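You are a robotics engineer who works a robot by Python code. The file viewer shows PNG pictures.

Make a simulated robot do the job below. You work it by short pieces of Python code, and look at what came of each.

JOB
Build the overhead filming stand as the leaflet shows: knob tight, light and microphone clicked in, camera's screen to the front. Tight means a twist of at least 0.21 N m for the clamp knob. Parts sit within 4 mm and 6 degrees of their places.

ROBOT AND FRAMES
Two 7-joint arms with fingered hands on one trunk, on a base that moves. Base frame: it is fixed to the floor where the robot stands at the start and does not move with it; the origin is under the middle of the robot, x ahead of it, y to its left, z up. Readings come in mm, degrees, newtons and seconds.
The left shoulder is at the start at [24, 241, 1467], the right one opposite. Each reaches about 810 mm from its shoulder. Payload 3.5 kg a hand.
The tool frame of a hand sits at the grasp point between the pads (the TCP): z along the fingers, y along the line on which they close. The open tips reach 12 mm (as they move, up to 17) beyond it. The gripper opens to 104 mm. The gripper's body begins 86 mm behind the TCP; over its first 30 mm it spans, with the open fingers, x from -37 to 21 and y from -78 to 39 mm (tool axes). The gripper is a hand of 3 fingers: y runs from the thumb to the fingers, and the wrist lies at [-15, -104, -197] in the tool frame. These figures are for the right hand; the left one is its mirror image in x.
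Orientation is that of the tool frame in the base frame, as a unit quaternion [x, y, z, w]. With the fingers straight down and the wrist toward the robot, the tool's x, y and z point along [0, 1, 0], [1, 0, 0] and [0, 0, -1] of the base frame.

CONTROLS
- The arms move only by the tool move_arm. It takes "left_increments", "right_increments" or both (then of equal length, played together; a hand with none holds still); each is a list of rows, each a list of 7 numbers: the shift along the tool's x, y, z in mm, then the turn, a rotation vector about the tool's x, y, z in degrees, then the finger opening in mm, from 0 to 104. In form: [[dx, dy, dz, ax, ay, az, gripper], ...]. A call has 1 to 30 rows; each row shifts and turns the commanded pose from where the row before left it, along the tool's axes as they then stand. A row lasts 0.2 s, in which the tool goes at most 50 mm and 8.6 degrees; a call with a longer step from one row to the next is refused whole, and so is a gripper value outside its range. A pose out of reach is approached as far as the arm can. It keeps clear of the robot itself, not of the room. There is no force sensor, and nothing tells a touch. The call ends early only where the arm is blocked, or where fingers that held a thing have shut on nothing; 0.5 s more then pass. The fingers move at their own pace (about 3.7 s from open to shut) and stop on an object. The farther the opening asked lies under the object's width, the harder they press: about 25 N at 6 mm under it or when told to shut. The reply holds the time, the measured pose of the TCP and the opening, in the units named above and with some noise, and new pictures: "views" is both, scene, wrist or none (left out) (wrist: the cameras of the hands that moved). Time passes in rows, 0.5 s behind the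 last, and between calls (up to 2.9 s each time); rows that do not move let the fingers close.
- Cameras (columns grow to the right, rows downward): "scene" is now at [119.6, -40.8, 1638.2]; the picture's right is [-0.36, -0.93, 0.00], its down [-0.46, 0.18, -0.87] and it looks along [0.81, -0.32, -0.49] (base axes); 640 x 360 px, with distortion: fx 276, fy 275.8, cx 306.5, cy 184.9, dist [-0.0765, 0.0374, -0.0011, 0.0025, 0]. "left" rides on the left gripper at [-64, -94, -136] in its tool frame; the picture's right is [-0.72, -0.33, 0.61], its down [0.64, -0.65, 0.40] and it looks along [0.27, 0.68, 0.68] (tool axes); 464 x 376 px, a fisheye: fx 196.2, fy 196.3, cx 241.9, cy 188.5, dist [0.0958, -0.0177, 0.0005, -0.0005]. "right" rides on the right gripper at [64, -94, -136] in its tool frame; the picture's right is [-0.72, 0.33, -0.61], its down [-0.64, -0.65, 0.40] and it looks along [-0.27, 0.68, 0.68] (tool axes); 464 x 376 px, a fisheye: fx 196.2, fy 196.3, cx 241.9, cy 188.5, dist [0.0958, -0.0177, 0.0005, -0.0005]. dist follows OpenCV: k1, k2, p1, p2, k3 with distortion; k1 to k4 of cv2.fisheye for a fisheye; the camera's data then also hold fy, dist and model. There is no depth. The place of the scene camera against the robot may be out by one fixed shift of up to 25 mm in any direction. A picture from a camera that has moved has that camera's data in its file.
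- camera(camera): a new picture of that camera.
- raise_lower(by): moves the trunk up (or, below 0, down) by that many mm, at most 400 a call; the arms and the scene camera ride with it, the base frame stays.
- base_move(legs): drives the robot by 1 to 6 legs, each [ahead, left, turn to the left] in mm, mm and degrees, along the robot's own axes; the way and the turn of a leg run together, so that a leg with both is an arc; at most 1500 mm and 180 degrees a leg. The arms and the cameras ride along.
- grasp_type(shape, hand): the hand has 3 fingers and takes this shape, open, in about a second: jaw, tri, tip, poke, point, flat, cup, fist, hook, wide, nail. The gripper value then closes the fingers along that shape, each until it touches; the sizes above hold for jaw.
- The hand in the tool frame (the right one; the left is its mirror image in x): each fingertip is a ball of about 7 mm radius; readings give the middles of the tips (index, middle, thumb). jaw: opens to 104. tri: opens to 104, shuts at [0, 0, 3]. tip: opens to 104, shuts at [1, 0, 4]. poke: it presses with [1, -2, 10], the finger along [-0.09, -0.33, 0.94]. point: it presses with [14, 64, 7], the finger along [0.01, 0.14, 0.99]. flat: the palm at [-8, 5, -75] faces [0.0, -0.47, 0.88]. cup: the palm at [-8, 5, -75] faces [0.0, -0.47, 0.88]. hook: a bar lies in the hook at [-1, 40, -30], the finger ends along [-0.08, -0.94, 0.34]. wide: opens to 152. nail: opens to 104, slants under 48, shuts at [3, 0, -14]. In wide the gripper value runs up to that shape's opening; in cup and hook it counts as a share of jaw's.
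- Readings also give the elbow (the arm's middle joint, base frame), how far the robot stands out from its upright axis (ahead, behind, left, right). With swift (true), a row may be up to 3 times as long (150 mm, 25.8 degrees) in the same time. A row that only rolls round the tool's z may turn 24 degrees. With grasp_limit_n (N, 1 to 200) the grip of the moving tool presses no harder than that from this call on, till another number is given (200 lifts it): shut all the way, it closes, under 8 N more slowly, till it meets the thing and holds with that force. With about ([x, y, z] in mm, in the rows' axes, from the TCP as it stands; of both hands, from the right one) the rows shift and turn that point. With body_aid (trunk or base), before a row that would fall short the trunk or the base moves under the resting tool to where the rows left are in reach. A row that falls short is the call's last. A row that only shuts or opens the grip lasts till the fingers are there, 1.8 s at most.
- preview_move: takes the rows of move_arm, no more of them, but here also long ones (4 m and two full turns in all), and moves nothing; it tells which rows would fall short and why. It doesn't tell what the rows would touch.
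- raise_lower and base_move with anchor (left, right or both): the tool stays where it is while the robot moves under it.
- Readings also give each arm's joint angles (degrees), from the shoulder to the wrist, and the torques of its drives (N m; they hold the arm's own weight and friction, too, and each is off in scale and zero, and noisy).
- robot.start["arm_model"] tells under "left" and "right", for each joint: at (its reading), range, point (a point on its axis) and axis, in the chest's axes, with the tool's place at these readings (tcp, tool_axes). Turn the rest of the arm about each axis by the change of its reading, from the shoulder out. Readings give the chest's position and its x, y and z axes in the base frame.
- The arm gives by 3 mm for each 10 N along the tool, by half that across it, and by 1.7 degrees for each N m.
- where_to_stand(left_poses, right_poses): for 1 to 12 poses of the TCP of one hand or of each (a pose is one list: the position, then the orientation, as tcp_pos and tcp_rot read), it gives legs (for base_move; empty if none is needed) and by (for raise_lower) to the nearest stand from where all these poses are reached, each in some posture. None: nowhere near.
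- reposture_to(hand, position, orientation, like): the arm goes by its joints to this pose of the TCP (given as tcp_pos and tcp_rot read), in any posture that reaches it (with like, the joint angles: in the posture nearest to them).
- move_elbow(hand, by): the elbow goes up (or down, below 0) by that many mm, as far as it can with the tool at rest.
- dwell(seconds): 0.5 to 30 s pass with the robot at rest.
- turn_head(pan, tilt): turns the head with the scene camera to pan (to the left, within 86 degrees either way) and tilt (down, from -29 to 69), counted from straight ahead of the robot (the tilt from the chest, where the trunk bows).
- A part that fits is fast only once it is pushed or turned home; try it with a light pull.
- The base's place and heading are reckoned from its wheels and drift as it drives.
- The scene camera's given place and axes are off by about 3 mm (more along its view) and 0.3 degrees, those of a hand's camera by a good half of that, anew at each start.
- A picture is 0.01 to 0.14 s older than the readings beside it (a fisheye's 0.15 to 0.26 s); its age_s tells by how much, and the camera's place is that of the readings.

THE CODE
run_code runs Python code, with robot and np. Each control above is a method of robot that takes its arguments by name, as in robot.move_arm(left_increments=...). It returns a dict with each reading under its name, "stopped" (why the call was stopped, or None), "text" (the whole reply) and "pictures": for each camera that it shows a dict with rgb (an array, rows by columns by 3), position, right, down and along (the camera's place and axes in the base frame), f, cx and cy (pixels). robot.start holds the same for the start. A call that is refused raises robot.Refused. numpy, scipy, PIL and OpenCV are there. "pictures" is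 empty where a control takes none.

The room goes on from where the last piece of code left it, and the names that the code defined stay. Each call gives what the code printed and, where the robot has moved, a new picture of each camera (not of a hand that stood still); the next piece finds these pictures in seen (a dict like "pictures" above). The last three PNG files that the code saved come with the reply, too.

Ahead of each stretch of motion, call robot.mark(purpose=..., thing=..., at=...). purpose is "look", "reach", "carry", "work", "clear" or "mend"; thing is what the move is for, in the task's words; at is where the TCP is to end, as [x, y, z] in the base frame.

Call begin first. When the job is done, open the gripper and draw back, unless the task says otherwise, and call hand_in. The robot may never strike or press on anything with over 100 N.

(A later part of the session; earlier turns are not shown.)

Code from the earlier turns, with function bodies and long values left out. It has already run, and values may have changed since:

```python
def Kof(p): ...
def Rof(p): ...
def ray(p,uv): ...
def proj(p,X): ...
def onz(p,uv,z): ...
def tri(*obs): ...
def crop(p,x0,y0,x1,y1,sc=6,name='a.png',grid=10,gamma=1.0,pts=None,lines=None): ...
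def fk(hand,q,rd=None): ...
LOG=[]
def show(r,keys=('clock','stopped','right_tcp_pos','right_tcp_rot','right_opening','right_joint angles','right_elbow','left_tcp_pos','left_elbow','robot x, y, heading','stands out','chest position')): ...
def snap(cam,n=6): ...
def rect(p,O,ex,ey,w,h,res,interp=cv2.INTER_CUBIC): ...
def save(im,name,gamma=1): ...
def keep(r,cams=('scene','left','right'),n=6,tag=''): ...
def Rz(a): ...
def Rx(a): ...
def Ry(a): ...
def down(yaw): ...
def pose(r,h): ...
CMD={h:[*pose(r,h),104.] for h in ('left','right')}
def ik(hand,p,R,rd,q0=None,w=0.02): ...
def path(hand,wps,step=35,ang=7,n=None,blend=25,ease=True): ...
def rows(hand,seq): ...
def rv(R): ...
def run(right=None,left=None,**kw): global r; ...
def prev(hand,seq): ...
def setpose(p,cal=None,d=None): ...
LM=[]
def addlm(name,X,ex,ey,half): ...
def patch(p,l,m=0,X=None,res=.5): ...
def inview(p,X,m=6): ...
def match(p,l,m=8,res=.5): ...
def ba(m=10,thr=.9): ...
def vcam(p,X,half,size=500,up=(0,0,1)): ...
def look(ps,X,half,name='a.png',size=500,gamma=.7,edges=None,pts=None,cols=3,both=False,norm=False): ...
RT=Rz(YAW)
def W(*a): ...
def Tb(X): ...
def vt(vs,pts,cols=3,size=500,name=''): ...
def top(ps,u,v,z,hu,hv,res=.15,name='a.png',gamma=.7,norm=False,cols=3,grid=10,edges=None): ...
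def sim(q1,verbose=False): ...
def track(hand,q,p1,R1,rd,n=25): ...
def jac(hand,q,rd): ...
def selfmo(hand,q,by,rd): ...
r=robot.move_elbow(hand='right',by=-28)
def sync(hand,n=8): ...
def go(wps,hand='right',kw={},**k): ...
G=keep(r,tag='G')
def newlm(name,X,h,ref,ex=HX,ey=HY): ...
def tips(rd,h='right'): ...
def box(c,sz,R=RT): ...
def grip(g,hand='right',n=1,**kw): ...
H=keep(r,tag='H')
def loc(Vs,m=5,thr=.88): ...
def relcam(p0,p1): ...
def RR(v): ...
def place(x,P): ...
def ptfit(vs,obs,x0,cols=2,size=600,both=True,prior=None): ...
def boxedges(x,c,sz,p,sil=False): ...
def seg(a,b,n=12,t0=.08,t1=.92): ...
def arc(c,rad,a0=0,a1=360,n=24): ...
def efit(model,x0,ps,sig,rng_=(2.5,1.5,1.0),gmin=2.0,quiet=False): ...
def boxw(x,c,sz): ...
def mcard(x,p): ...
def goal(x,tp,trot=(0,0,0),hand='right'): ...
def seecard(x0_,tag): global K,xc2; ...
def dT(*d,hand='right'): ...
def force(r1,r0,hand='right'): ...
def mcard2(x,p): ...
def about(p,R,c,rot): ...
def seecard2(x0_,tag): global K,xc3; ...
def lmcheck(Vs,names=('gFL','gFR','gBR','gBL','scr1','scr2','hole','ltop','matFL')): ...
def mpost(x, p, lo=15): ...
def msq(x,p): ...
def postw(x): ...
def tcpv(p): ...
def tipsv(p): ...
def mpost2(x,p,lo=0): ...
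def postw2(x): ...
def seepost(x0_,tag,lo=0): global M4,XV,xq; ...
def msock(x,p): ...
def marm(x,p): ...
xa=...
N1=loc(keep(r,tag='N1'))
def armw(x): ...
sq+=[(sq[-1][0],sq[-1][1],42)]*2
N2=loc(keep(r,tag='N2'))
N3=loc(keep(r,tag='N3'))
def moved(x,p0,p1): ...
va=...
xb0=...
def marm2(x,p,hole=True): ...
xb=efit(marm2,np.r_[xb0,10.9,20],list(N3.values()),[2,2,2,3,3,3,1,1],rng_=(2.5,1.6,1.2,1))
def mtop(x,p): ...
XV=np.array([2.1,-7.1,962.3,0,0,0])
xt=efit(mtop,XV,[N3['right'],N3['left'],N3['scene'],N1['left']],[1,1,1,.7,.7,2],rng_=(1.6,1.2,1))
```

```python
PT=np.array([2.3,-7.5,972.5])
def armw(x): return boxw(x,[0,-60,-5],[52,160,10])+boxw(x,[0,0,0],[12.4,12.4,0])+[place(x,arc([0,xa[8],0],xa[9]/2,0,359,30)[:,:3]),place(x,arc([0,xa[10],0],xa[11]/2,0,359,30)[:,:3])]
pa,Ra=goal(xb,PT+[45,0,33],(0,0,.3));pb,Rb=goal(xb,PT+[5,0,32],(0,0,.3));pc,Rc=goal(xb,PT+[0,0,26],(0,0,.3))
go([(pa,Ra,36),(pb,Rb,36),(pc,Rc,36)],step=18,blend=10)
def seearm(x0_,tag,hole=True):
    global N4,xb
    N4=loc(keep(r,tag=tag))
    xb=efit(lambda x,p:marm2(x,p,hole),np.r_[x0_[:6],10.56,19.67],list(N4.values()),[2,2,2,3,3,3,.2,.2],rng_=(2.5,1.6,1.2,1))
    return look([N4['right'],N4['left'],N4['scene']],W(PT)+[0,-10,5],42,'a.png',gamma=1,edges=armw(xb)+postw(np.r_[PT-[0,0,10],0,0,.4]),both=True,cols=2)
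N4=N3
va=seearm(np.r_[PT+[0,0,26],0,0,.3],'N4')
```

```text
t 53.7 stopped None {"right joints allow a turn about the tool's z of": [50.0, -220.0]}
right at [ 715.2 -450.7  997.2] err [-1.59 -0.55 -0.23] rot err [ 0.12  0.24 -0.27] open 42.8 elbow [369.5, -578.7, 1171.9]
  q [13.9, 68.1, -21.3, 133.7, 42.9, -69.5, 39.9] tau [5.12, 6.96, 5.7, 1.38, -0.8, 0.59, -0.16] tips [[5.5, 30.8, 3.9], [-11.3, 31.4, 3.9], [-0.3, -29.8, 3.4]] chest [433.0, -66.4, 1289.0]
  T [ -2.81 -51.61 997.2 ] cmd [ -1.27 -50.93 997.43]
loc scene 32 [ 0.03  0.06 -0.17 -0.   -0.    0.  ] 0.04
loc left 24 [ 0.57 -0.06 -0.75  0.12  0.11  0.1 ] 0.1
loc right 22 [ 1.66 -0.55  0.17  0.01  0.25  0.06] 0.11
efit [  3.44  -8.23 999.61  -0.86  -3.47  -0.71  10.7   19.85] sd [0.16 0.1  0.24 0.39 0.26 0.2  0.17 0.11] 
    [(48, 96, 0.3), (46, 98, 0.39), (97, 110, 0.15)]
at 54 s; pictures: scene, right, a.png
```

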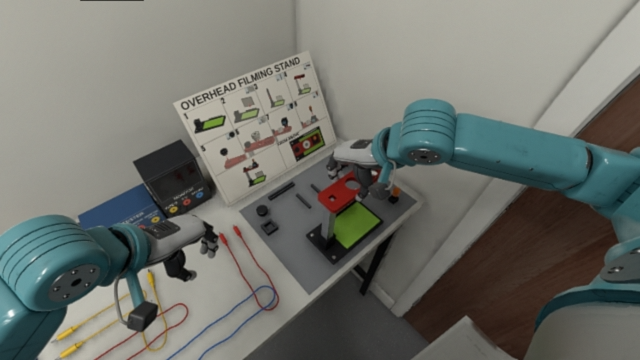

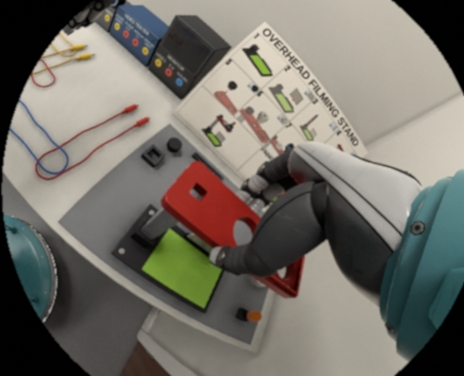

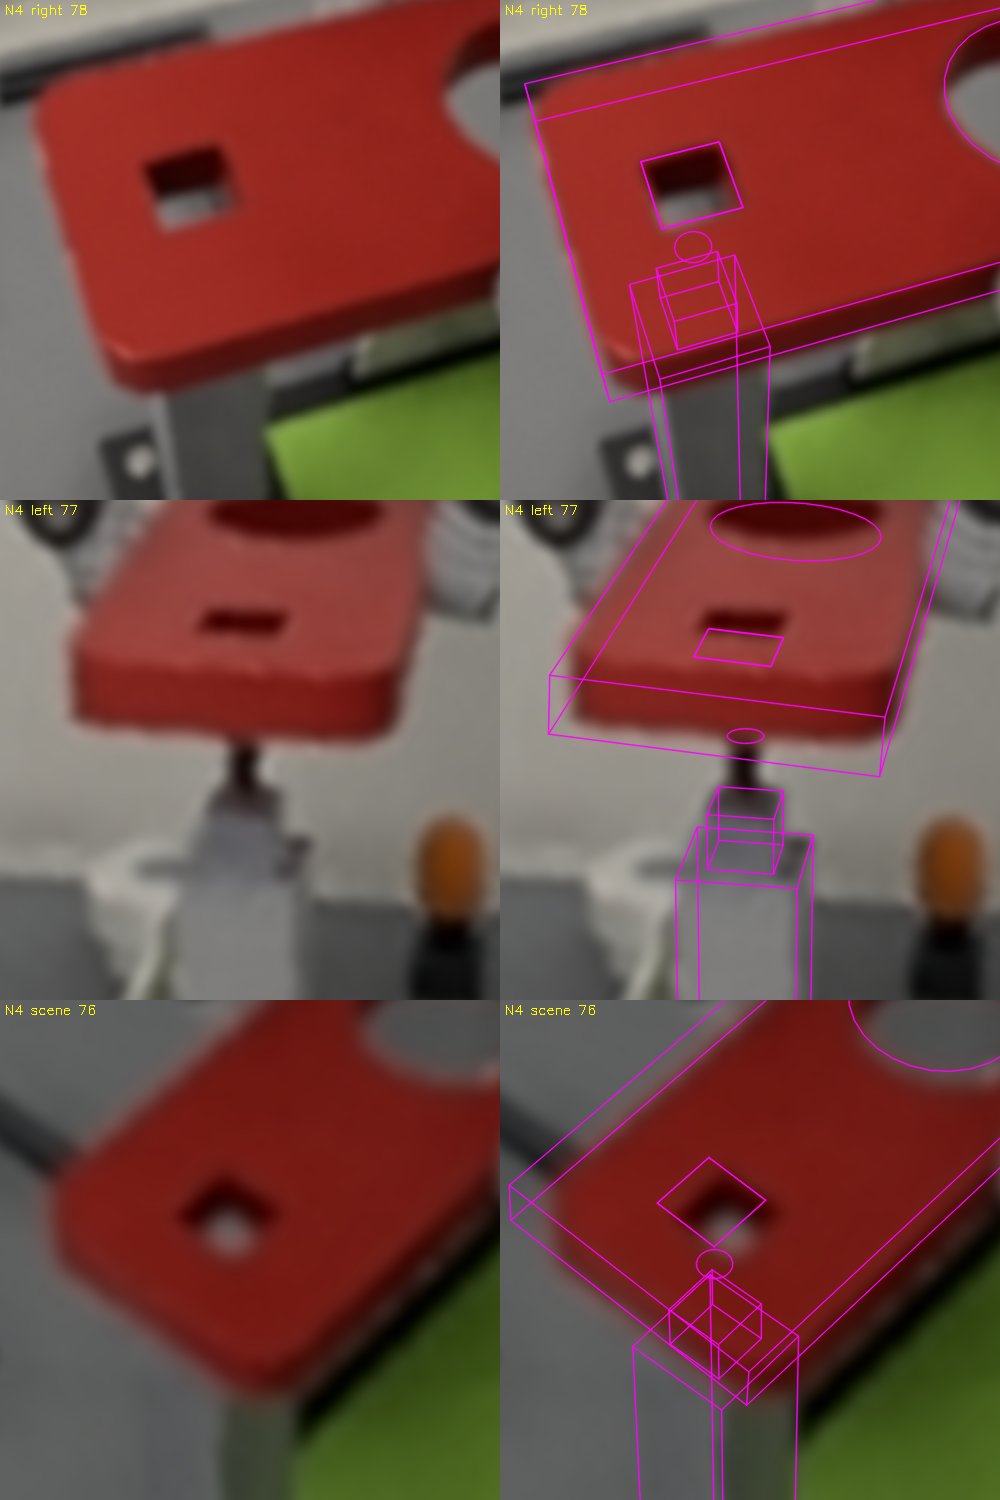

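```python
v2=[va[0],None,va[1],None,va[2],None]
vt(v2,[(192,189),(243,622)],cols=2,name='R+L');vt(v2,[(243,622),(229,1218)],cols=2,name='L+S');vt(v2,[(192,189),(229,1218)],cols=2,name='R+S')
print([ (c,p['age_s']) for c,p in N4.items()])
N4a=N4
va=seearm(np.r_[PT+[-1,-2,29],0,0,.3],'N4b')
for c in N4: print(c,np.abs(N4[c]['rgb']-N4a[c]['rgb']).max(),np.abs(seen[c]['rgb']-N4a[c]['rgb']).max() if c in seen else None)
```

```text
R+L T [   1.59   -7.8  1003.18] res [9.44 8.67]
L+S T [   0.06   -6.19 1003.38] res [16.84 16.67]
R+S T [  -0.89   -7.09 1002.11] res [9.38 8.51]
[('scene', 0.03), ('left', 0.196), ('right', 0.171)]
loc scene 32 [ 0.03  0.06 -0.17 -0.   -0.    0.  ] 0.04
loc left 24 [ 0.57 -0.06 -0.75  0.12  0.11  0.1 ] 0.1
loc right 22 [ 1.66 -0.55  0.16  0.01  0.26  0.06] 0.11
efit [   0.88   -7.71 1003.46   -0.17   -0.92   -0.1    10.65   19.64] sd [0.07 0.09 0.1  0.15 0.22 0.09 0.11 0.11] 
    [(41, 96, 0.85), (76, 98, 0.15), (89, 110, 0.09)]
scene 2.1666641 4.1666718
left 13.166672 4.6666718
right 5.6666718 6.5
at 54 s; pictures: a.png
```

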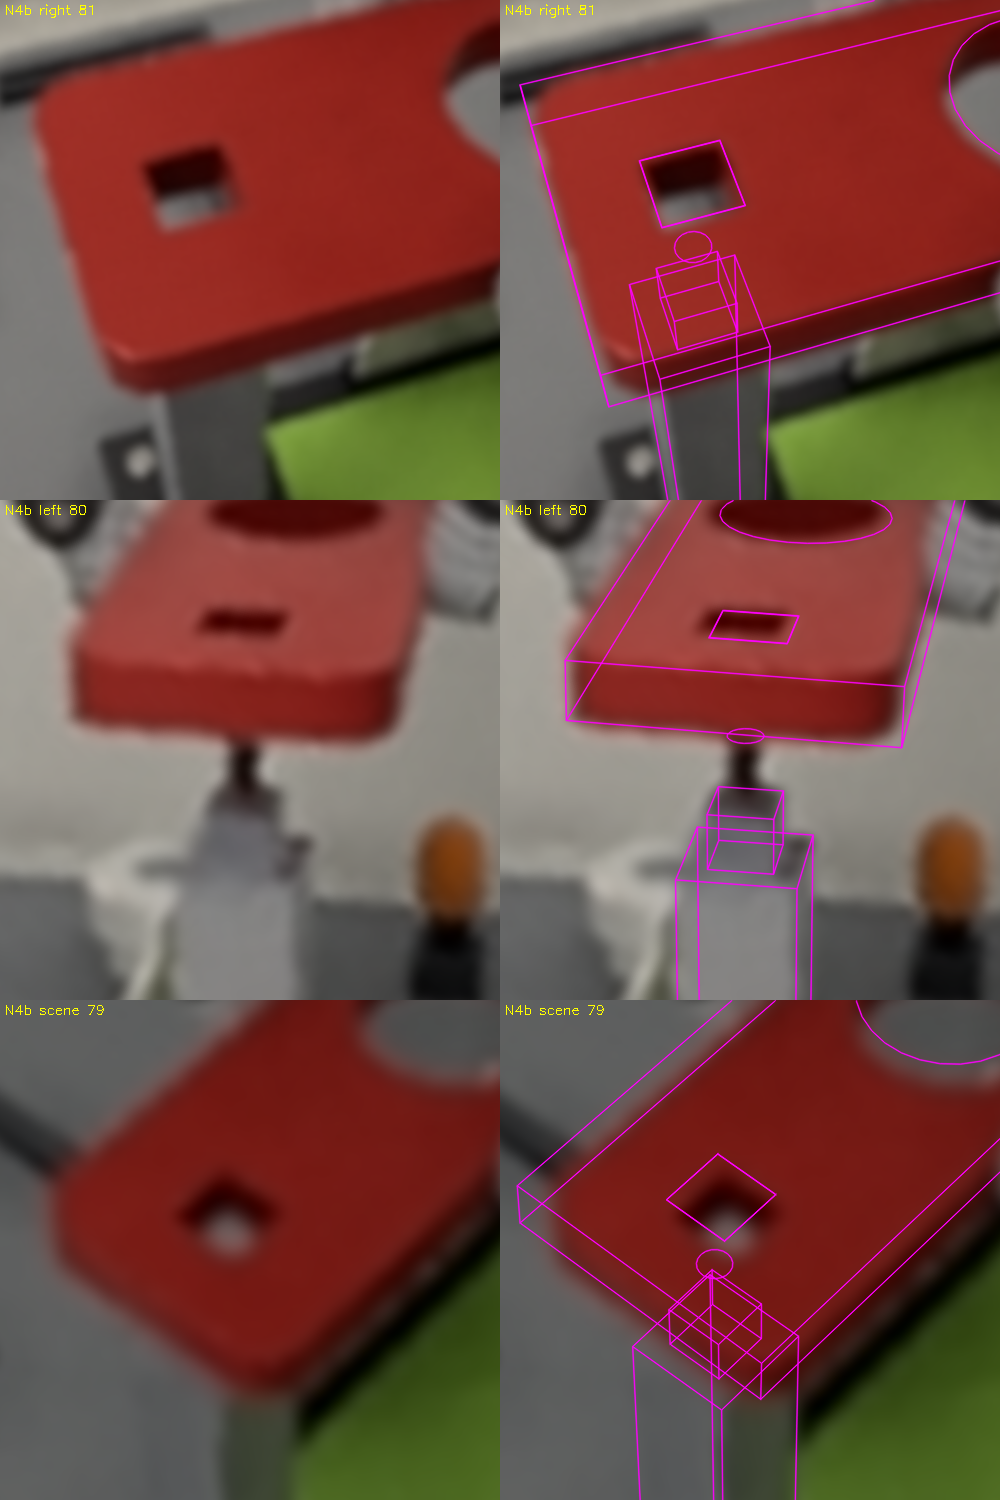

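```python
def settle(t=.5):
    global r
    r=robot.dwell(seconds=t);LOG.append(r);p,R=pose(r,'right');print('settled T',Tb(p),'err',RT.T@(p-CMD['right'][0]),rv(RT.T@R@CMD['right'][1].T@RT),'open',r['right_opening'],'tau',r['right_joint torques'],'tips',r['right_fingertips'])
settle()
va=seearm(np.r_[PT+[-1,0,26],0,0,.3],'N4c')
```

```text
settled T [ -2.7 -51.7 997.1] err [-1.43 -0.77 -0.33] [ 0.1   0.24 -0.27] open 42.8 tau [4.86, 6.74, 5.05, 1.43, -0.71, 0.54, -0.15] tips [[5.5, 30.8, 3.9], [-11.3, 31.4, 3.9], [-0.3, -29.8, 3.4]]
loc scene 32 [ 0.03  0.03 -0.08 -0.01 -0.01 -0.  ] 0.04
loc left 24 [ 0.52 -0.07 -0.6   0.09  0.12  0.11] 0.08
loc right 22 [ 0.26  0.6  -0.23 -0.13  0.08  0.02] 0.06
efit [  -0.38   -7.59 1000.09   -0.25    0.39   -0.11   10.46   19.64] sd [0.07 0.09 0.1  0.14 0.22 0.09 0.11 0.11] 
    [(80, 96, 0.15), (89, 98, 0.15), (106, 110, 0.19)]
at 54 s; pictures: scene, a.png
```

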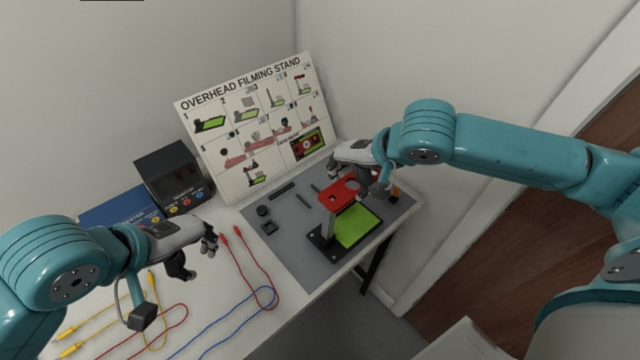

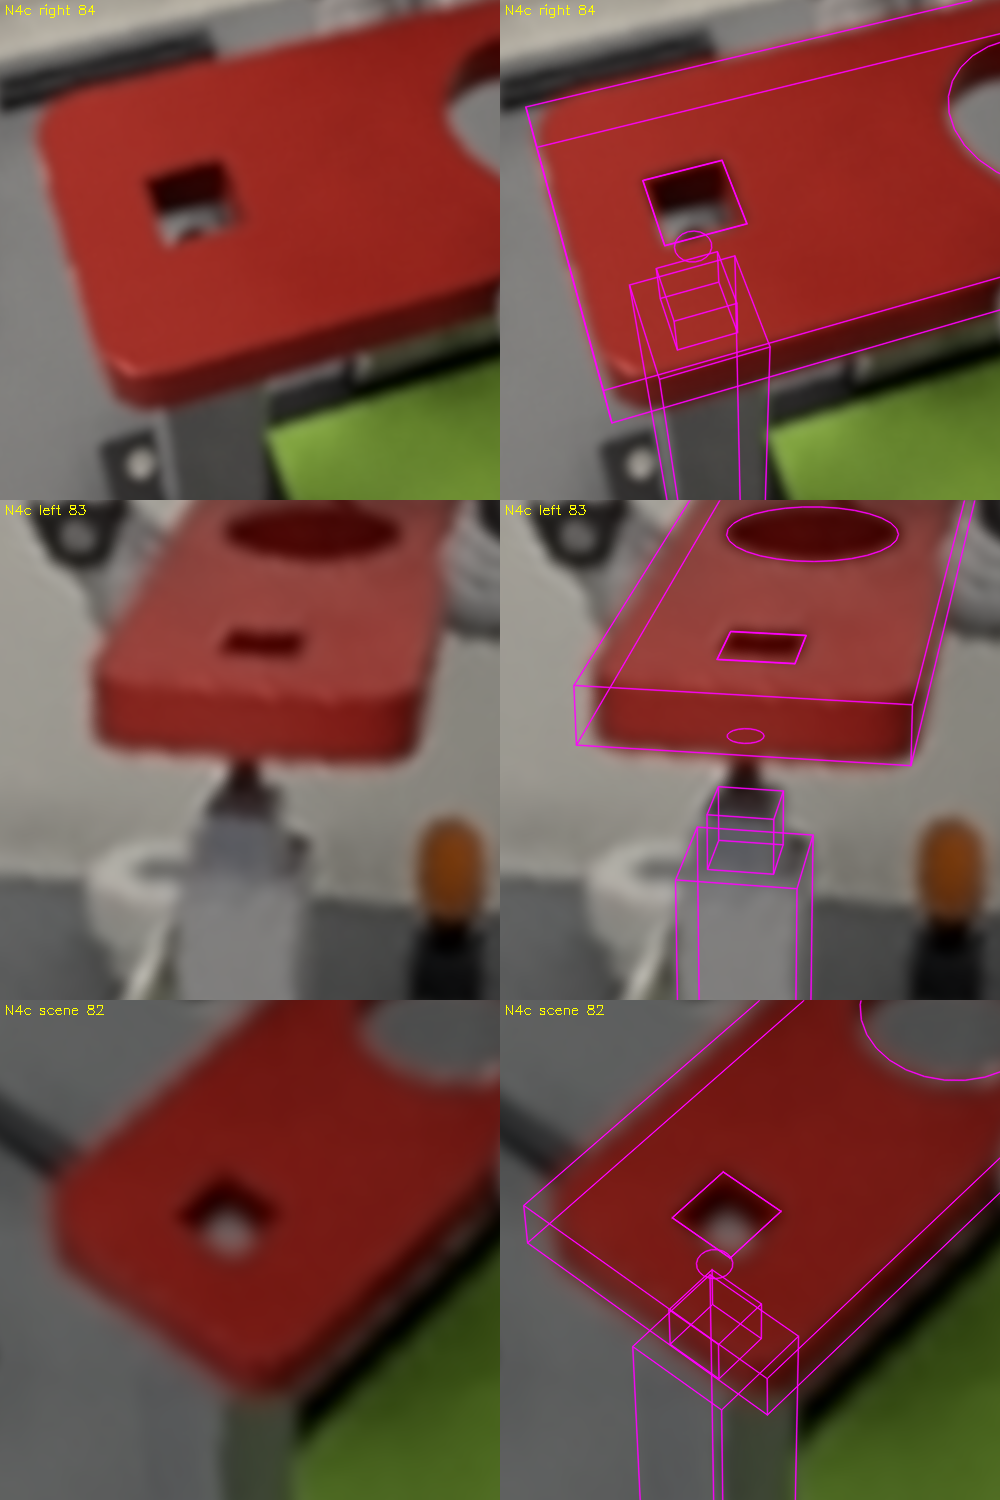

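```python
def go(wps,hand='right',kw={},hold=2,**k):
    sq=path(hand,wps,**k);sq+=[sq[-1]]*hold
    t=robot.preview_move(**{hand+'_increments':rows(hand,sq)})['text']
    if 'every row is in reach' not in t: raise RuntimeError(t)
    run(**{hand:sq},**kw)
    print('  T',Tb(pose(r,hand)[0]),'cmd',Tb(CMD[hand][0]),'errT',RT.T@(pose(r,hand)[0]-CMD[hand][0]))
    if r['stopped'] or any('out of reach' in k for k in r): sync(hand);raise RuntimeError('ended early')
go([(dT(1.8,-.3,-3),None,36),(dT(1.8,-.3,-15.3),None,36)],step=4,ease=False,blend=0)
rfree=r
va=seearm(np.r_[PT+[0,0,12],0,0,0],'N5',hole=True)
```

```text
t 55.5 stopped None {"right joints allow a turn about the tool's z of": [50.0, -220.0]}
right at [ 718.3 -450.4  982.1] err [-0.26  0.2  -0.03] rot err [-0.13 -0.16 -0.26] open 42.8 elbow [368.3, -579.4, 1161.8]
  q [12.5, 66.6, -22.7, 132.1, 39.8, -67.8, 39.5] tau [4.85, 6.82, 5.35, 1.71, -0.74, 0.6, -0.22] tips [[5.5, 30.8, 3.9], [-11.3, 31.4, 3.9], [-0.3, -29.8, 3.4]] chest [433.1, -66.3, 1289.0]
  T [  0.26 -51.06 982.1 ] cmd [  0.53 -51.23 982.13] errT [-0.27  0.18 -0.03]
loc scene 32 [ 0.03  0.08 -0.12 -0.01 -0.01  0.  ] 0.04
loc left 24 [ 0.54 -0.17 -0.51  0.1   0.12  0.11] 0.09
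loc right 23 [-0.3  -0.06 -0.15  0.01  0.01 -0.  ] 0.07
efit [  1.95  -8.19 984.47  -0.38   0.31  -0.12  10.44  19.64] sd [0.07 0.08 0.11 0.15 0.17 0.1  0.12 0.1 ] 
    [(76, 96, 0.16), (88, 98, 0.15), (104, 110, 0.16)]
at 56 s; pictures: scene, right, a.png
```

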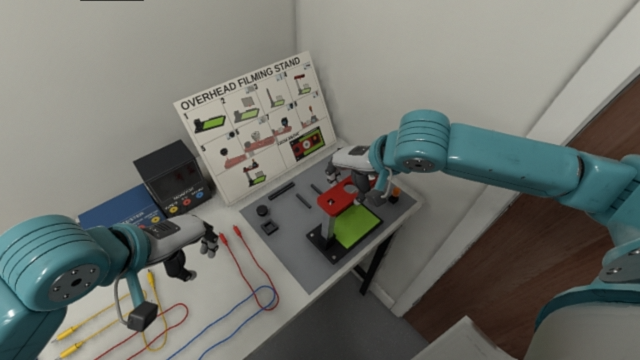

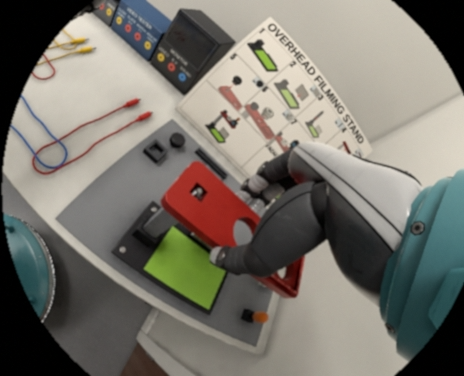

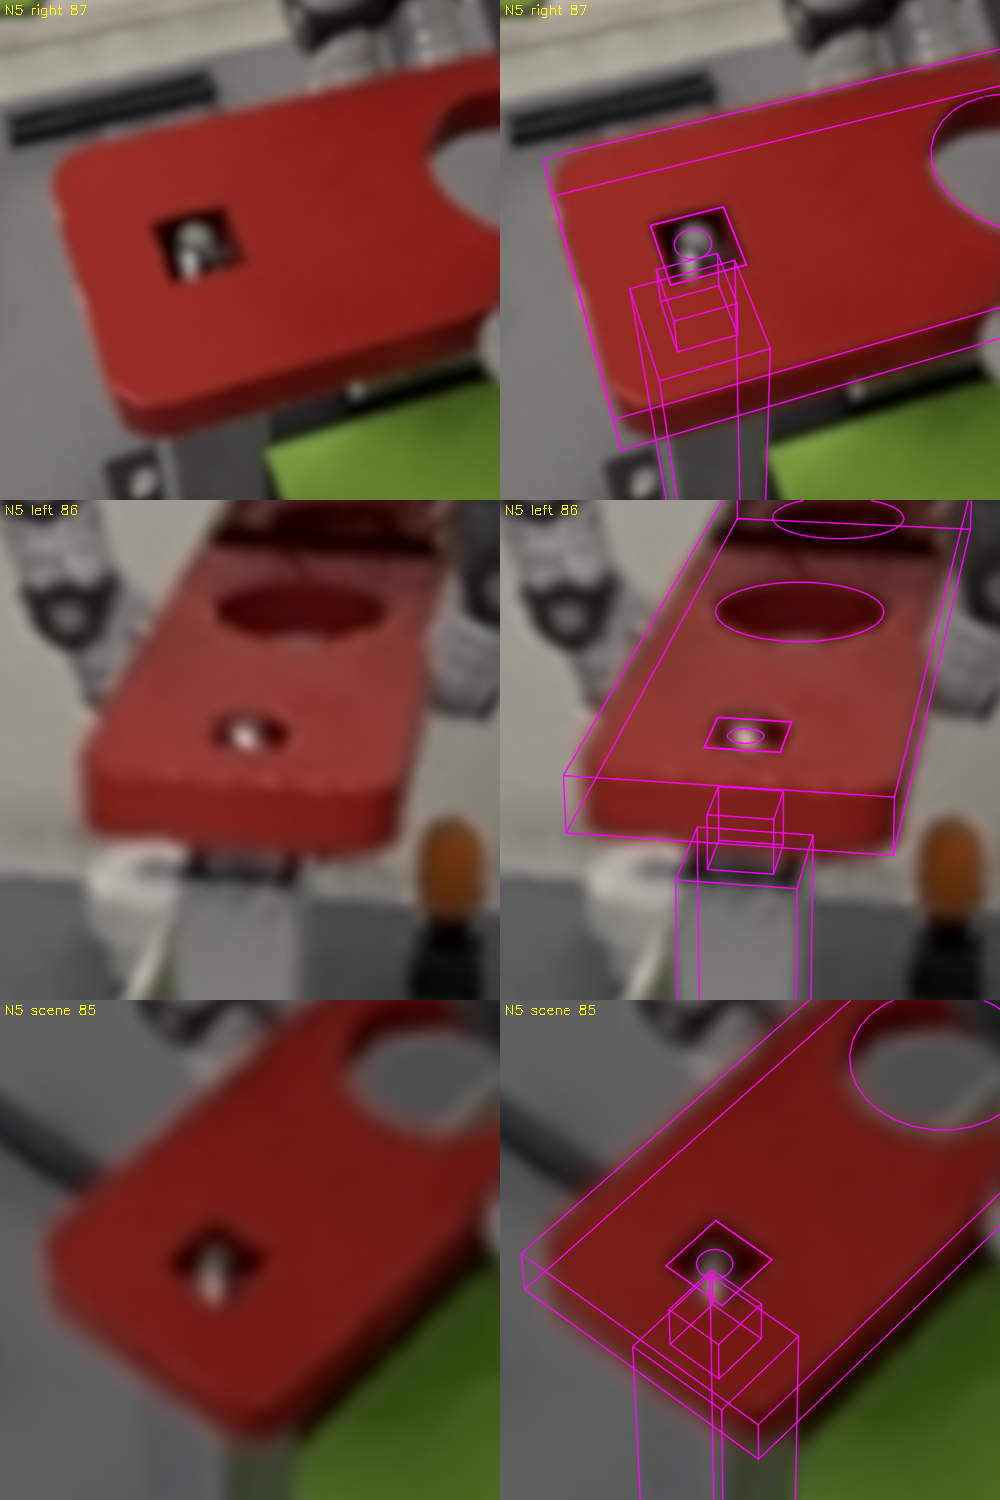

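```python
robot.mark(purpose='work',thing='red arm',at=W(1,-50.6,969).tolist())
go([(dT(.5,.65,-1.2),None,36),(dT(.5,.65,-6),None,36)],step=1.7,ease=False,blend=0)
print('F',force(r,rfree))
va=seearm(np.r_[PT+[0,0,6.5],0,0,0],'N6',hole=False)
```

```text
t 56.8 stopped None {"right joints allow a turn about the tool's z of": [50.0, -220.0]}
right at [ 719.6 -450.3  975.3] err [ 0.49 -0.31 -0.83] rot err [-0.13  0.   -0.27] open 42.8 elbow [363.4, -576.0, 1159.1]
  q [12.2, 66.1, -23.1, 131.6, 39.0, -67.3, 39.4] tau [5.13, 7.57, 5.49, 2.06, -0.68, 0.49, -0.18] tips [[5.5, 30.8, 3.9], [-11.3, 31.4, 3.9], [-0.3, -29.8, 3.4]] chest [433.1, -66.3, 1289.0]
  T [  1.54 -50.85 975.3 ] cmd [  1.03 -50.58 976.13] errT [ 0.51 -0.26 -0.83]
F [ 2.57  0.74 -2.56]
loc scene 32 [ 0.03  0.08 -0.11 -0.01 -0.    0.  ] 0.04
loc left 24 [ 0.54 -0.11 -0.57  0.09  0.11  0.11] 0.08
loc right 24 [-0.81  0.17 -0.44 -0.01 -0.14  0.  ] 0.07
efit [  2.53  -7.43 978.55  -0.58   0.53  -0.09  10.63  19.42] sd [0.08 0.13 0.11 0.16 0.18 0.1  0.12 0.13] 
    [(71, 72, 0.24), (88, 98, 0.11), (81, 86, 0.14)]
at 57 s; pictures: scene, right, a.png
```

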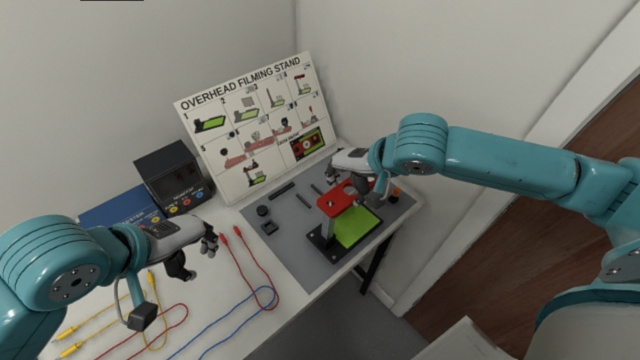

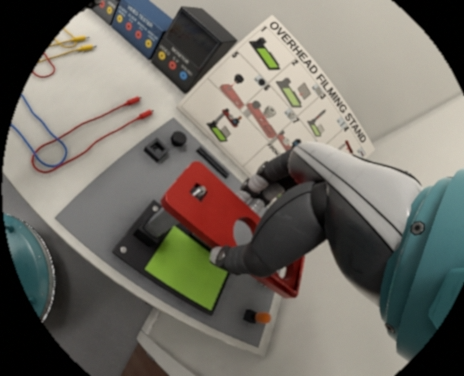

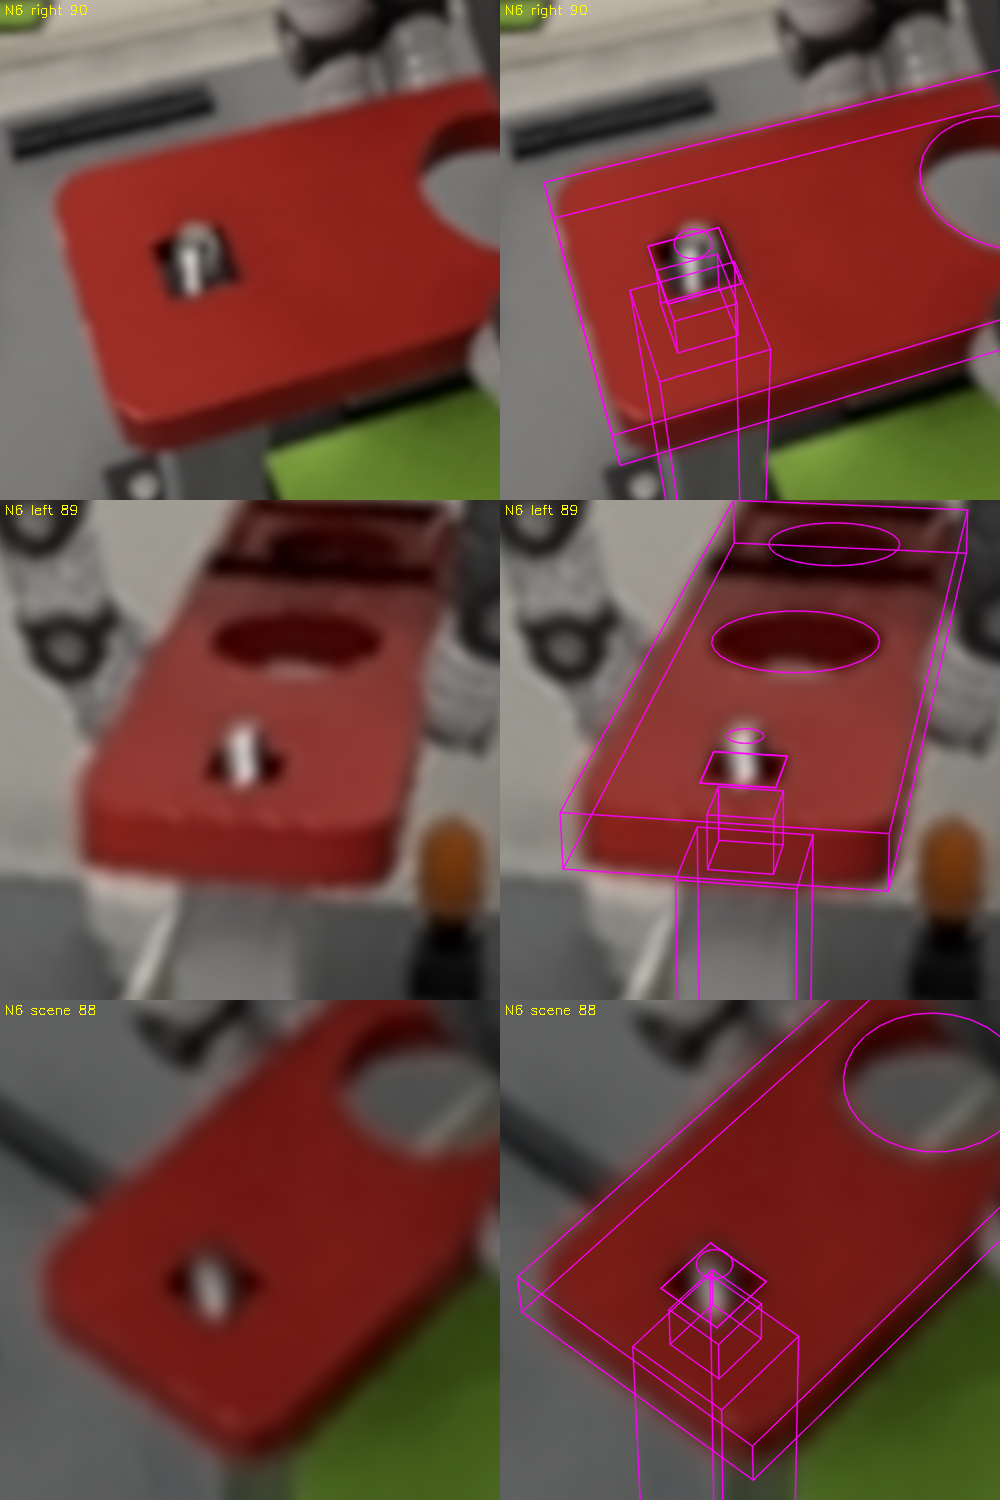

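```python
go([(dT(0,0,-6.6),None,36)],step=2.2,ease=False,blend=0)
print('F',force(r,rfree))
va=seearm(np.r_[PT+[0,0,0.3],0,0,0],'N7',hole=False)
```

```text
t 57.9 stopped None {"right joints allow a turn about the tool's z of": [60.0, -220.0]}
right at [ 719.3 -451.   969.5] err [ 0.19 -1.01 -0.03] rot err [-0.13 -0.16 -0.26] open 42.3 elbow [364.3, -573.4, 1157.2]
  q [11.6, 65.7, -23.5, 131.0, 38.1, -66.5, 39.2] tau [4.62, 7.41, 5.38, 1.5, -0.57, 0.43, -0.18] tips [[5.5, 30.8, 3.9], [-11.3, 31.4, 3.9], [-0.3, -29.8, 3.4]] chest [433.1, -66.3, 1289.1]
  T [  1.3  -51.57 969.5 ] cmd [  1.03 -50.58 969.53] errT [ 0.27 -0.99 -0.03]
F [ 1.56  1.01 -0.62]
loc scene 32 [ 0.03  0.08 -0.11 -0.01 -0.01  0.  ] 0.04
loc left 24 [ 0.57 -0.14 -0.57  0.1   0.11  0.12] 0.09
loc right 23 [ 0.34 -0.14 -0.29  0.07  0.1   0.03] 0.07
efit [  2.68  -7.7  973.76   1.27   0.32  -0.16  10.44  19.33] sd [0.08 0.15 0.12 0.17 0.18 0.11 0.12 0.15] 
    [(70, 72, 0.19), (87, 98, 0.21), (78, 86, 0.15)]
at 58 s; pictures: scene, right, a.png
```

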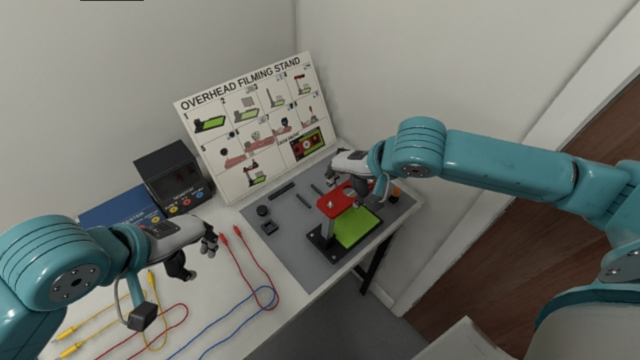

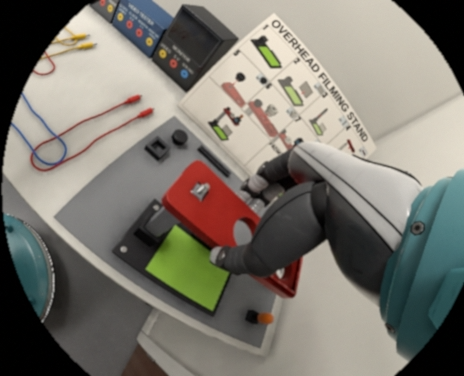

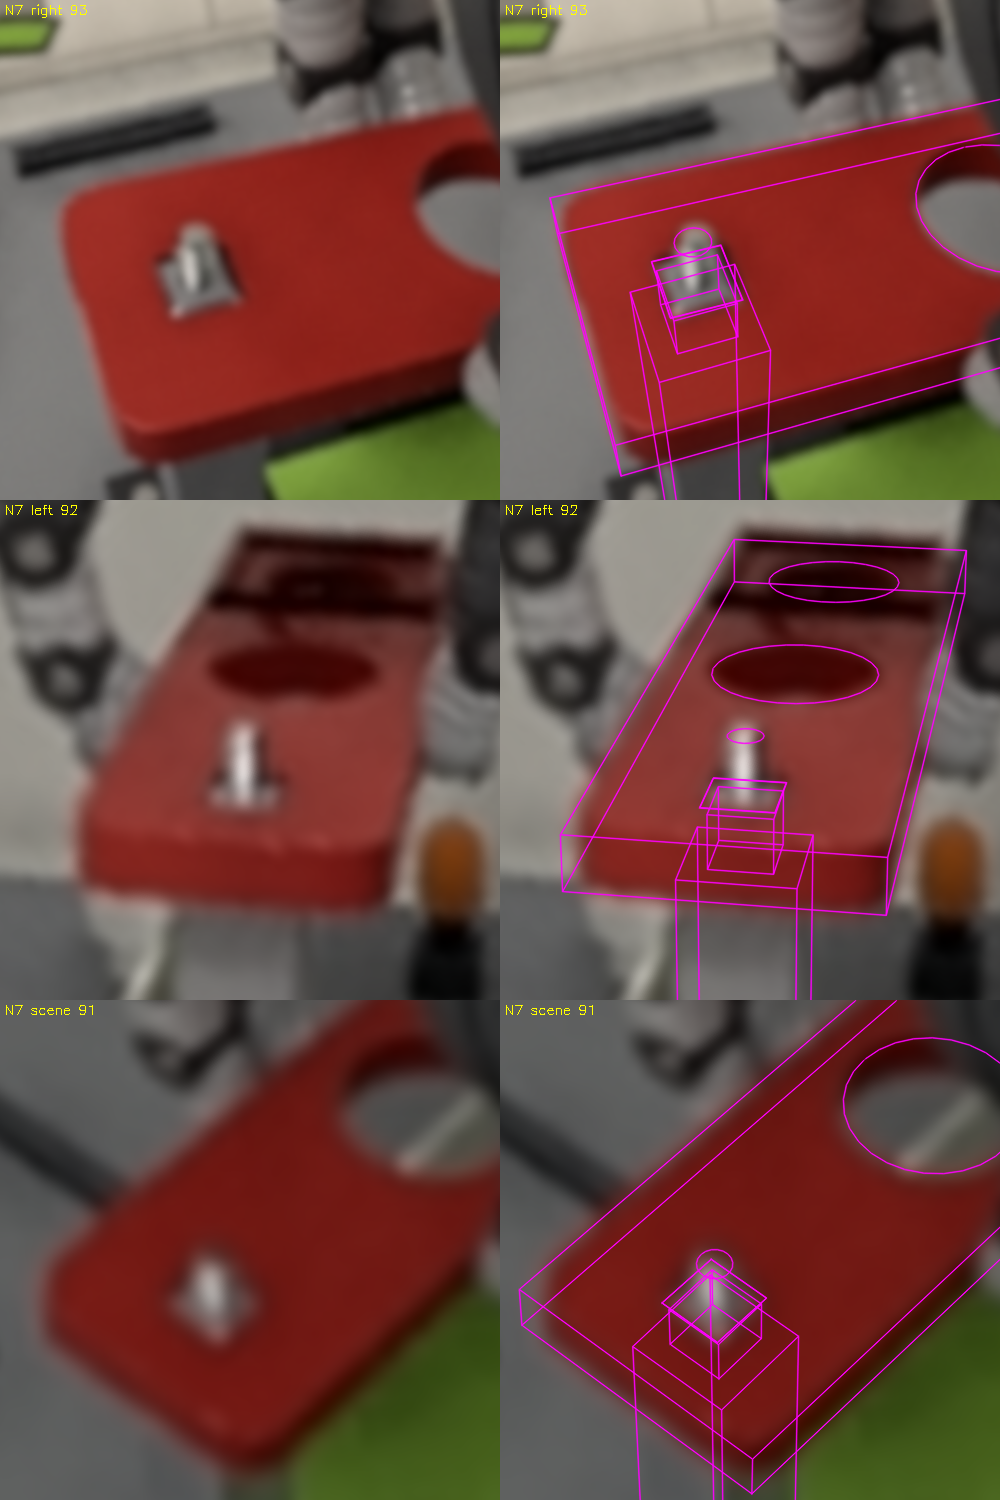

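```python
robot.mark(purpose='clear',thing='red arm',at=W(1,-50,1005).tolist())
grip(64,n=2)
va=seearm(np.r_[PT+[0,0,1.3],2,0,0],'N8',hole=False)
top([G['right'],H['right'],N1['right'],N2['right'],K['right'],N4['scene']],184,62,820,22,22,.09,'b.png',gamma=.6,grid=5)
```

```text
t 59.3 stopped None {"right joints allow a turn about the tool's z of": [60.0, -220.0]}
right at [ 719.8 -451.2  969.7] err [ 0.69 -1.21  0.17] rot err [-0.13  0.   -0.27] open 66.3 elbow [364.6, -576.5, 1153.7]
  q [11.6, 65.6, -23.6, 130.9, 37.9, -66.5, 39.2] tau [4.96, 6.33, 5.06, 1.68, -0.61, 0.47, -0.14] tips [[6.5, 38.6, 4.6], [-10.7, 40.1, 4.4], [0.4, -40.8, 2.9]] chest [433.1, -66.3, 1289.0]
loc scene 32 [ 0.04  0.07 -0.06 -0.   -0.    0.  ] 0.04
loc left 24 [ 0.56 -0.14 -0.55  0.1   0.11  0.12] 0.09
loc right 23 [-0.57  0.4  -0.2  -0.05  0.01 -0.  ] 0.07
efit [  3.06  -8.97 974.13   3.14   0.24  -0.23  10.48  19.39] sd [0.08 0.13 0.11 0.16 0.17 0.1  0.11 0.13] 
    [(71, 72, 0.15), (80, 98, 0.15), (82, 86, 0.1)]
at 59 s; pictures: scene, right, a.png, b.png
```

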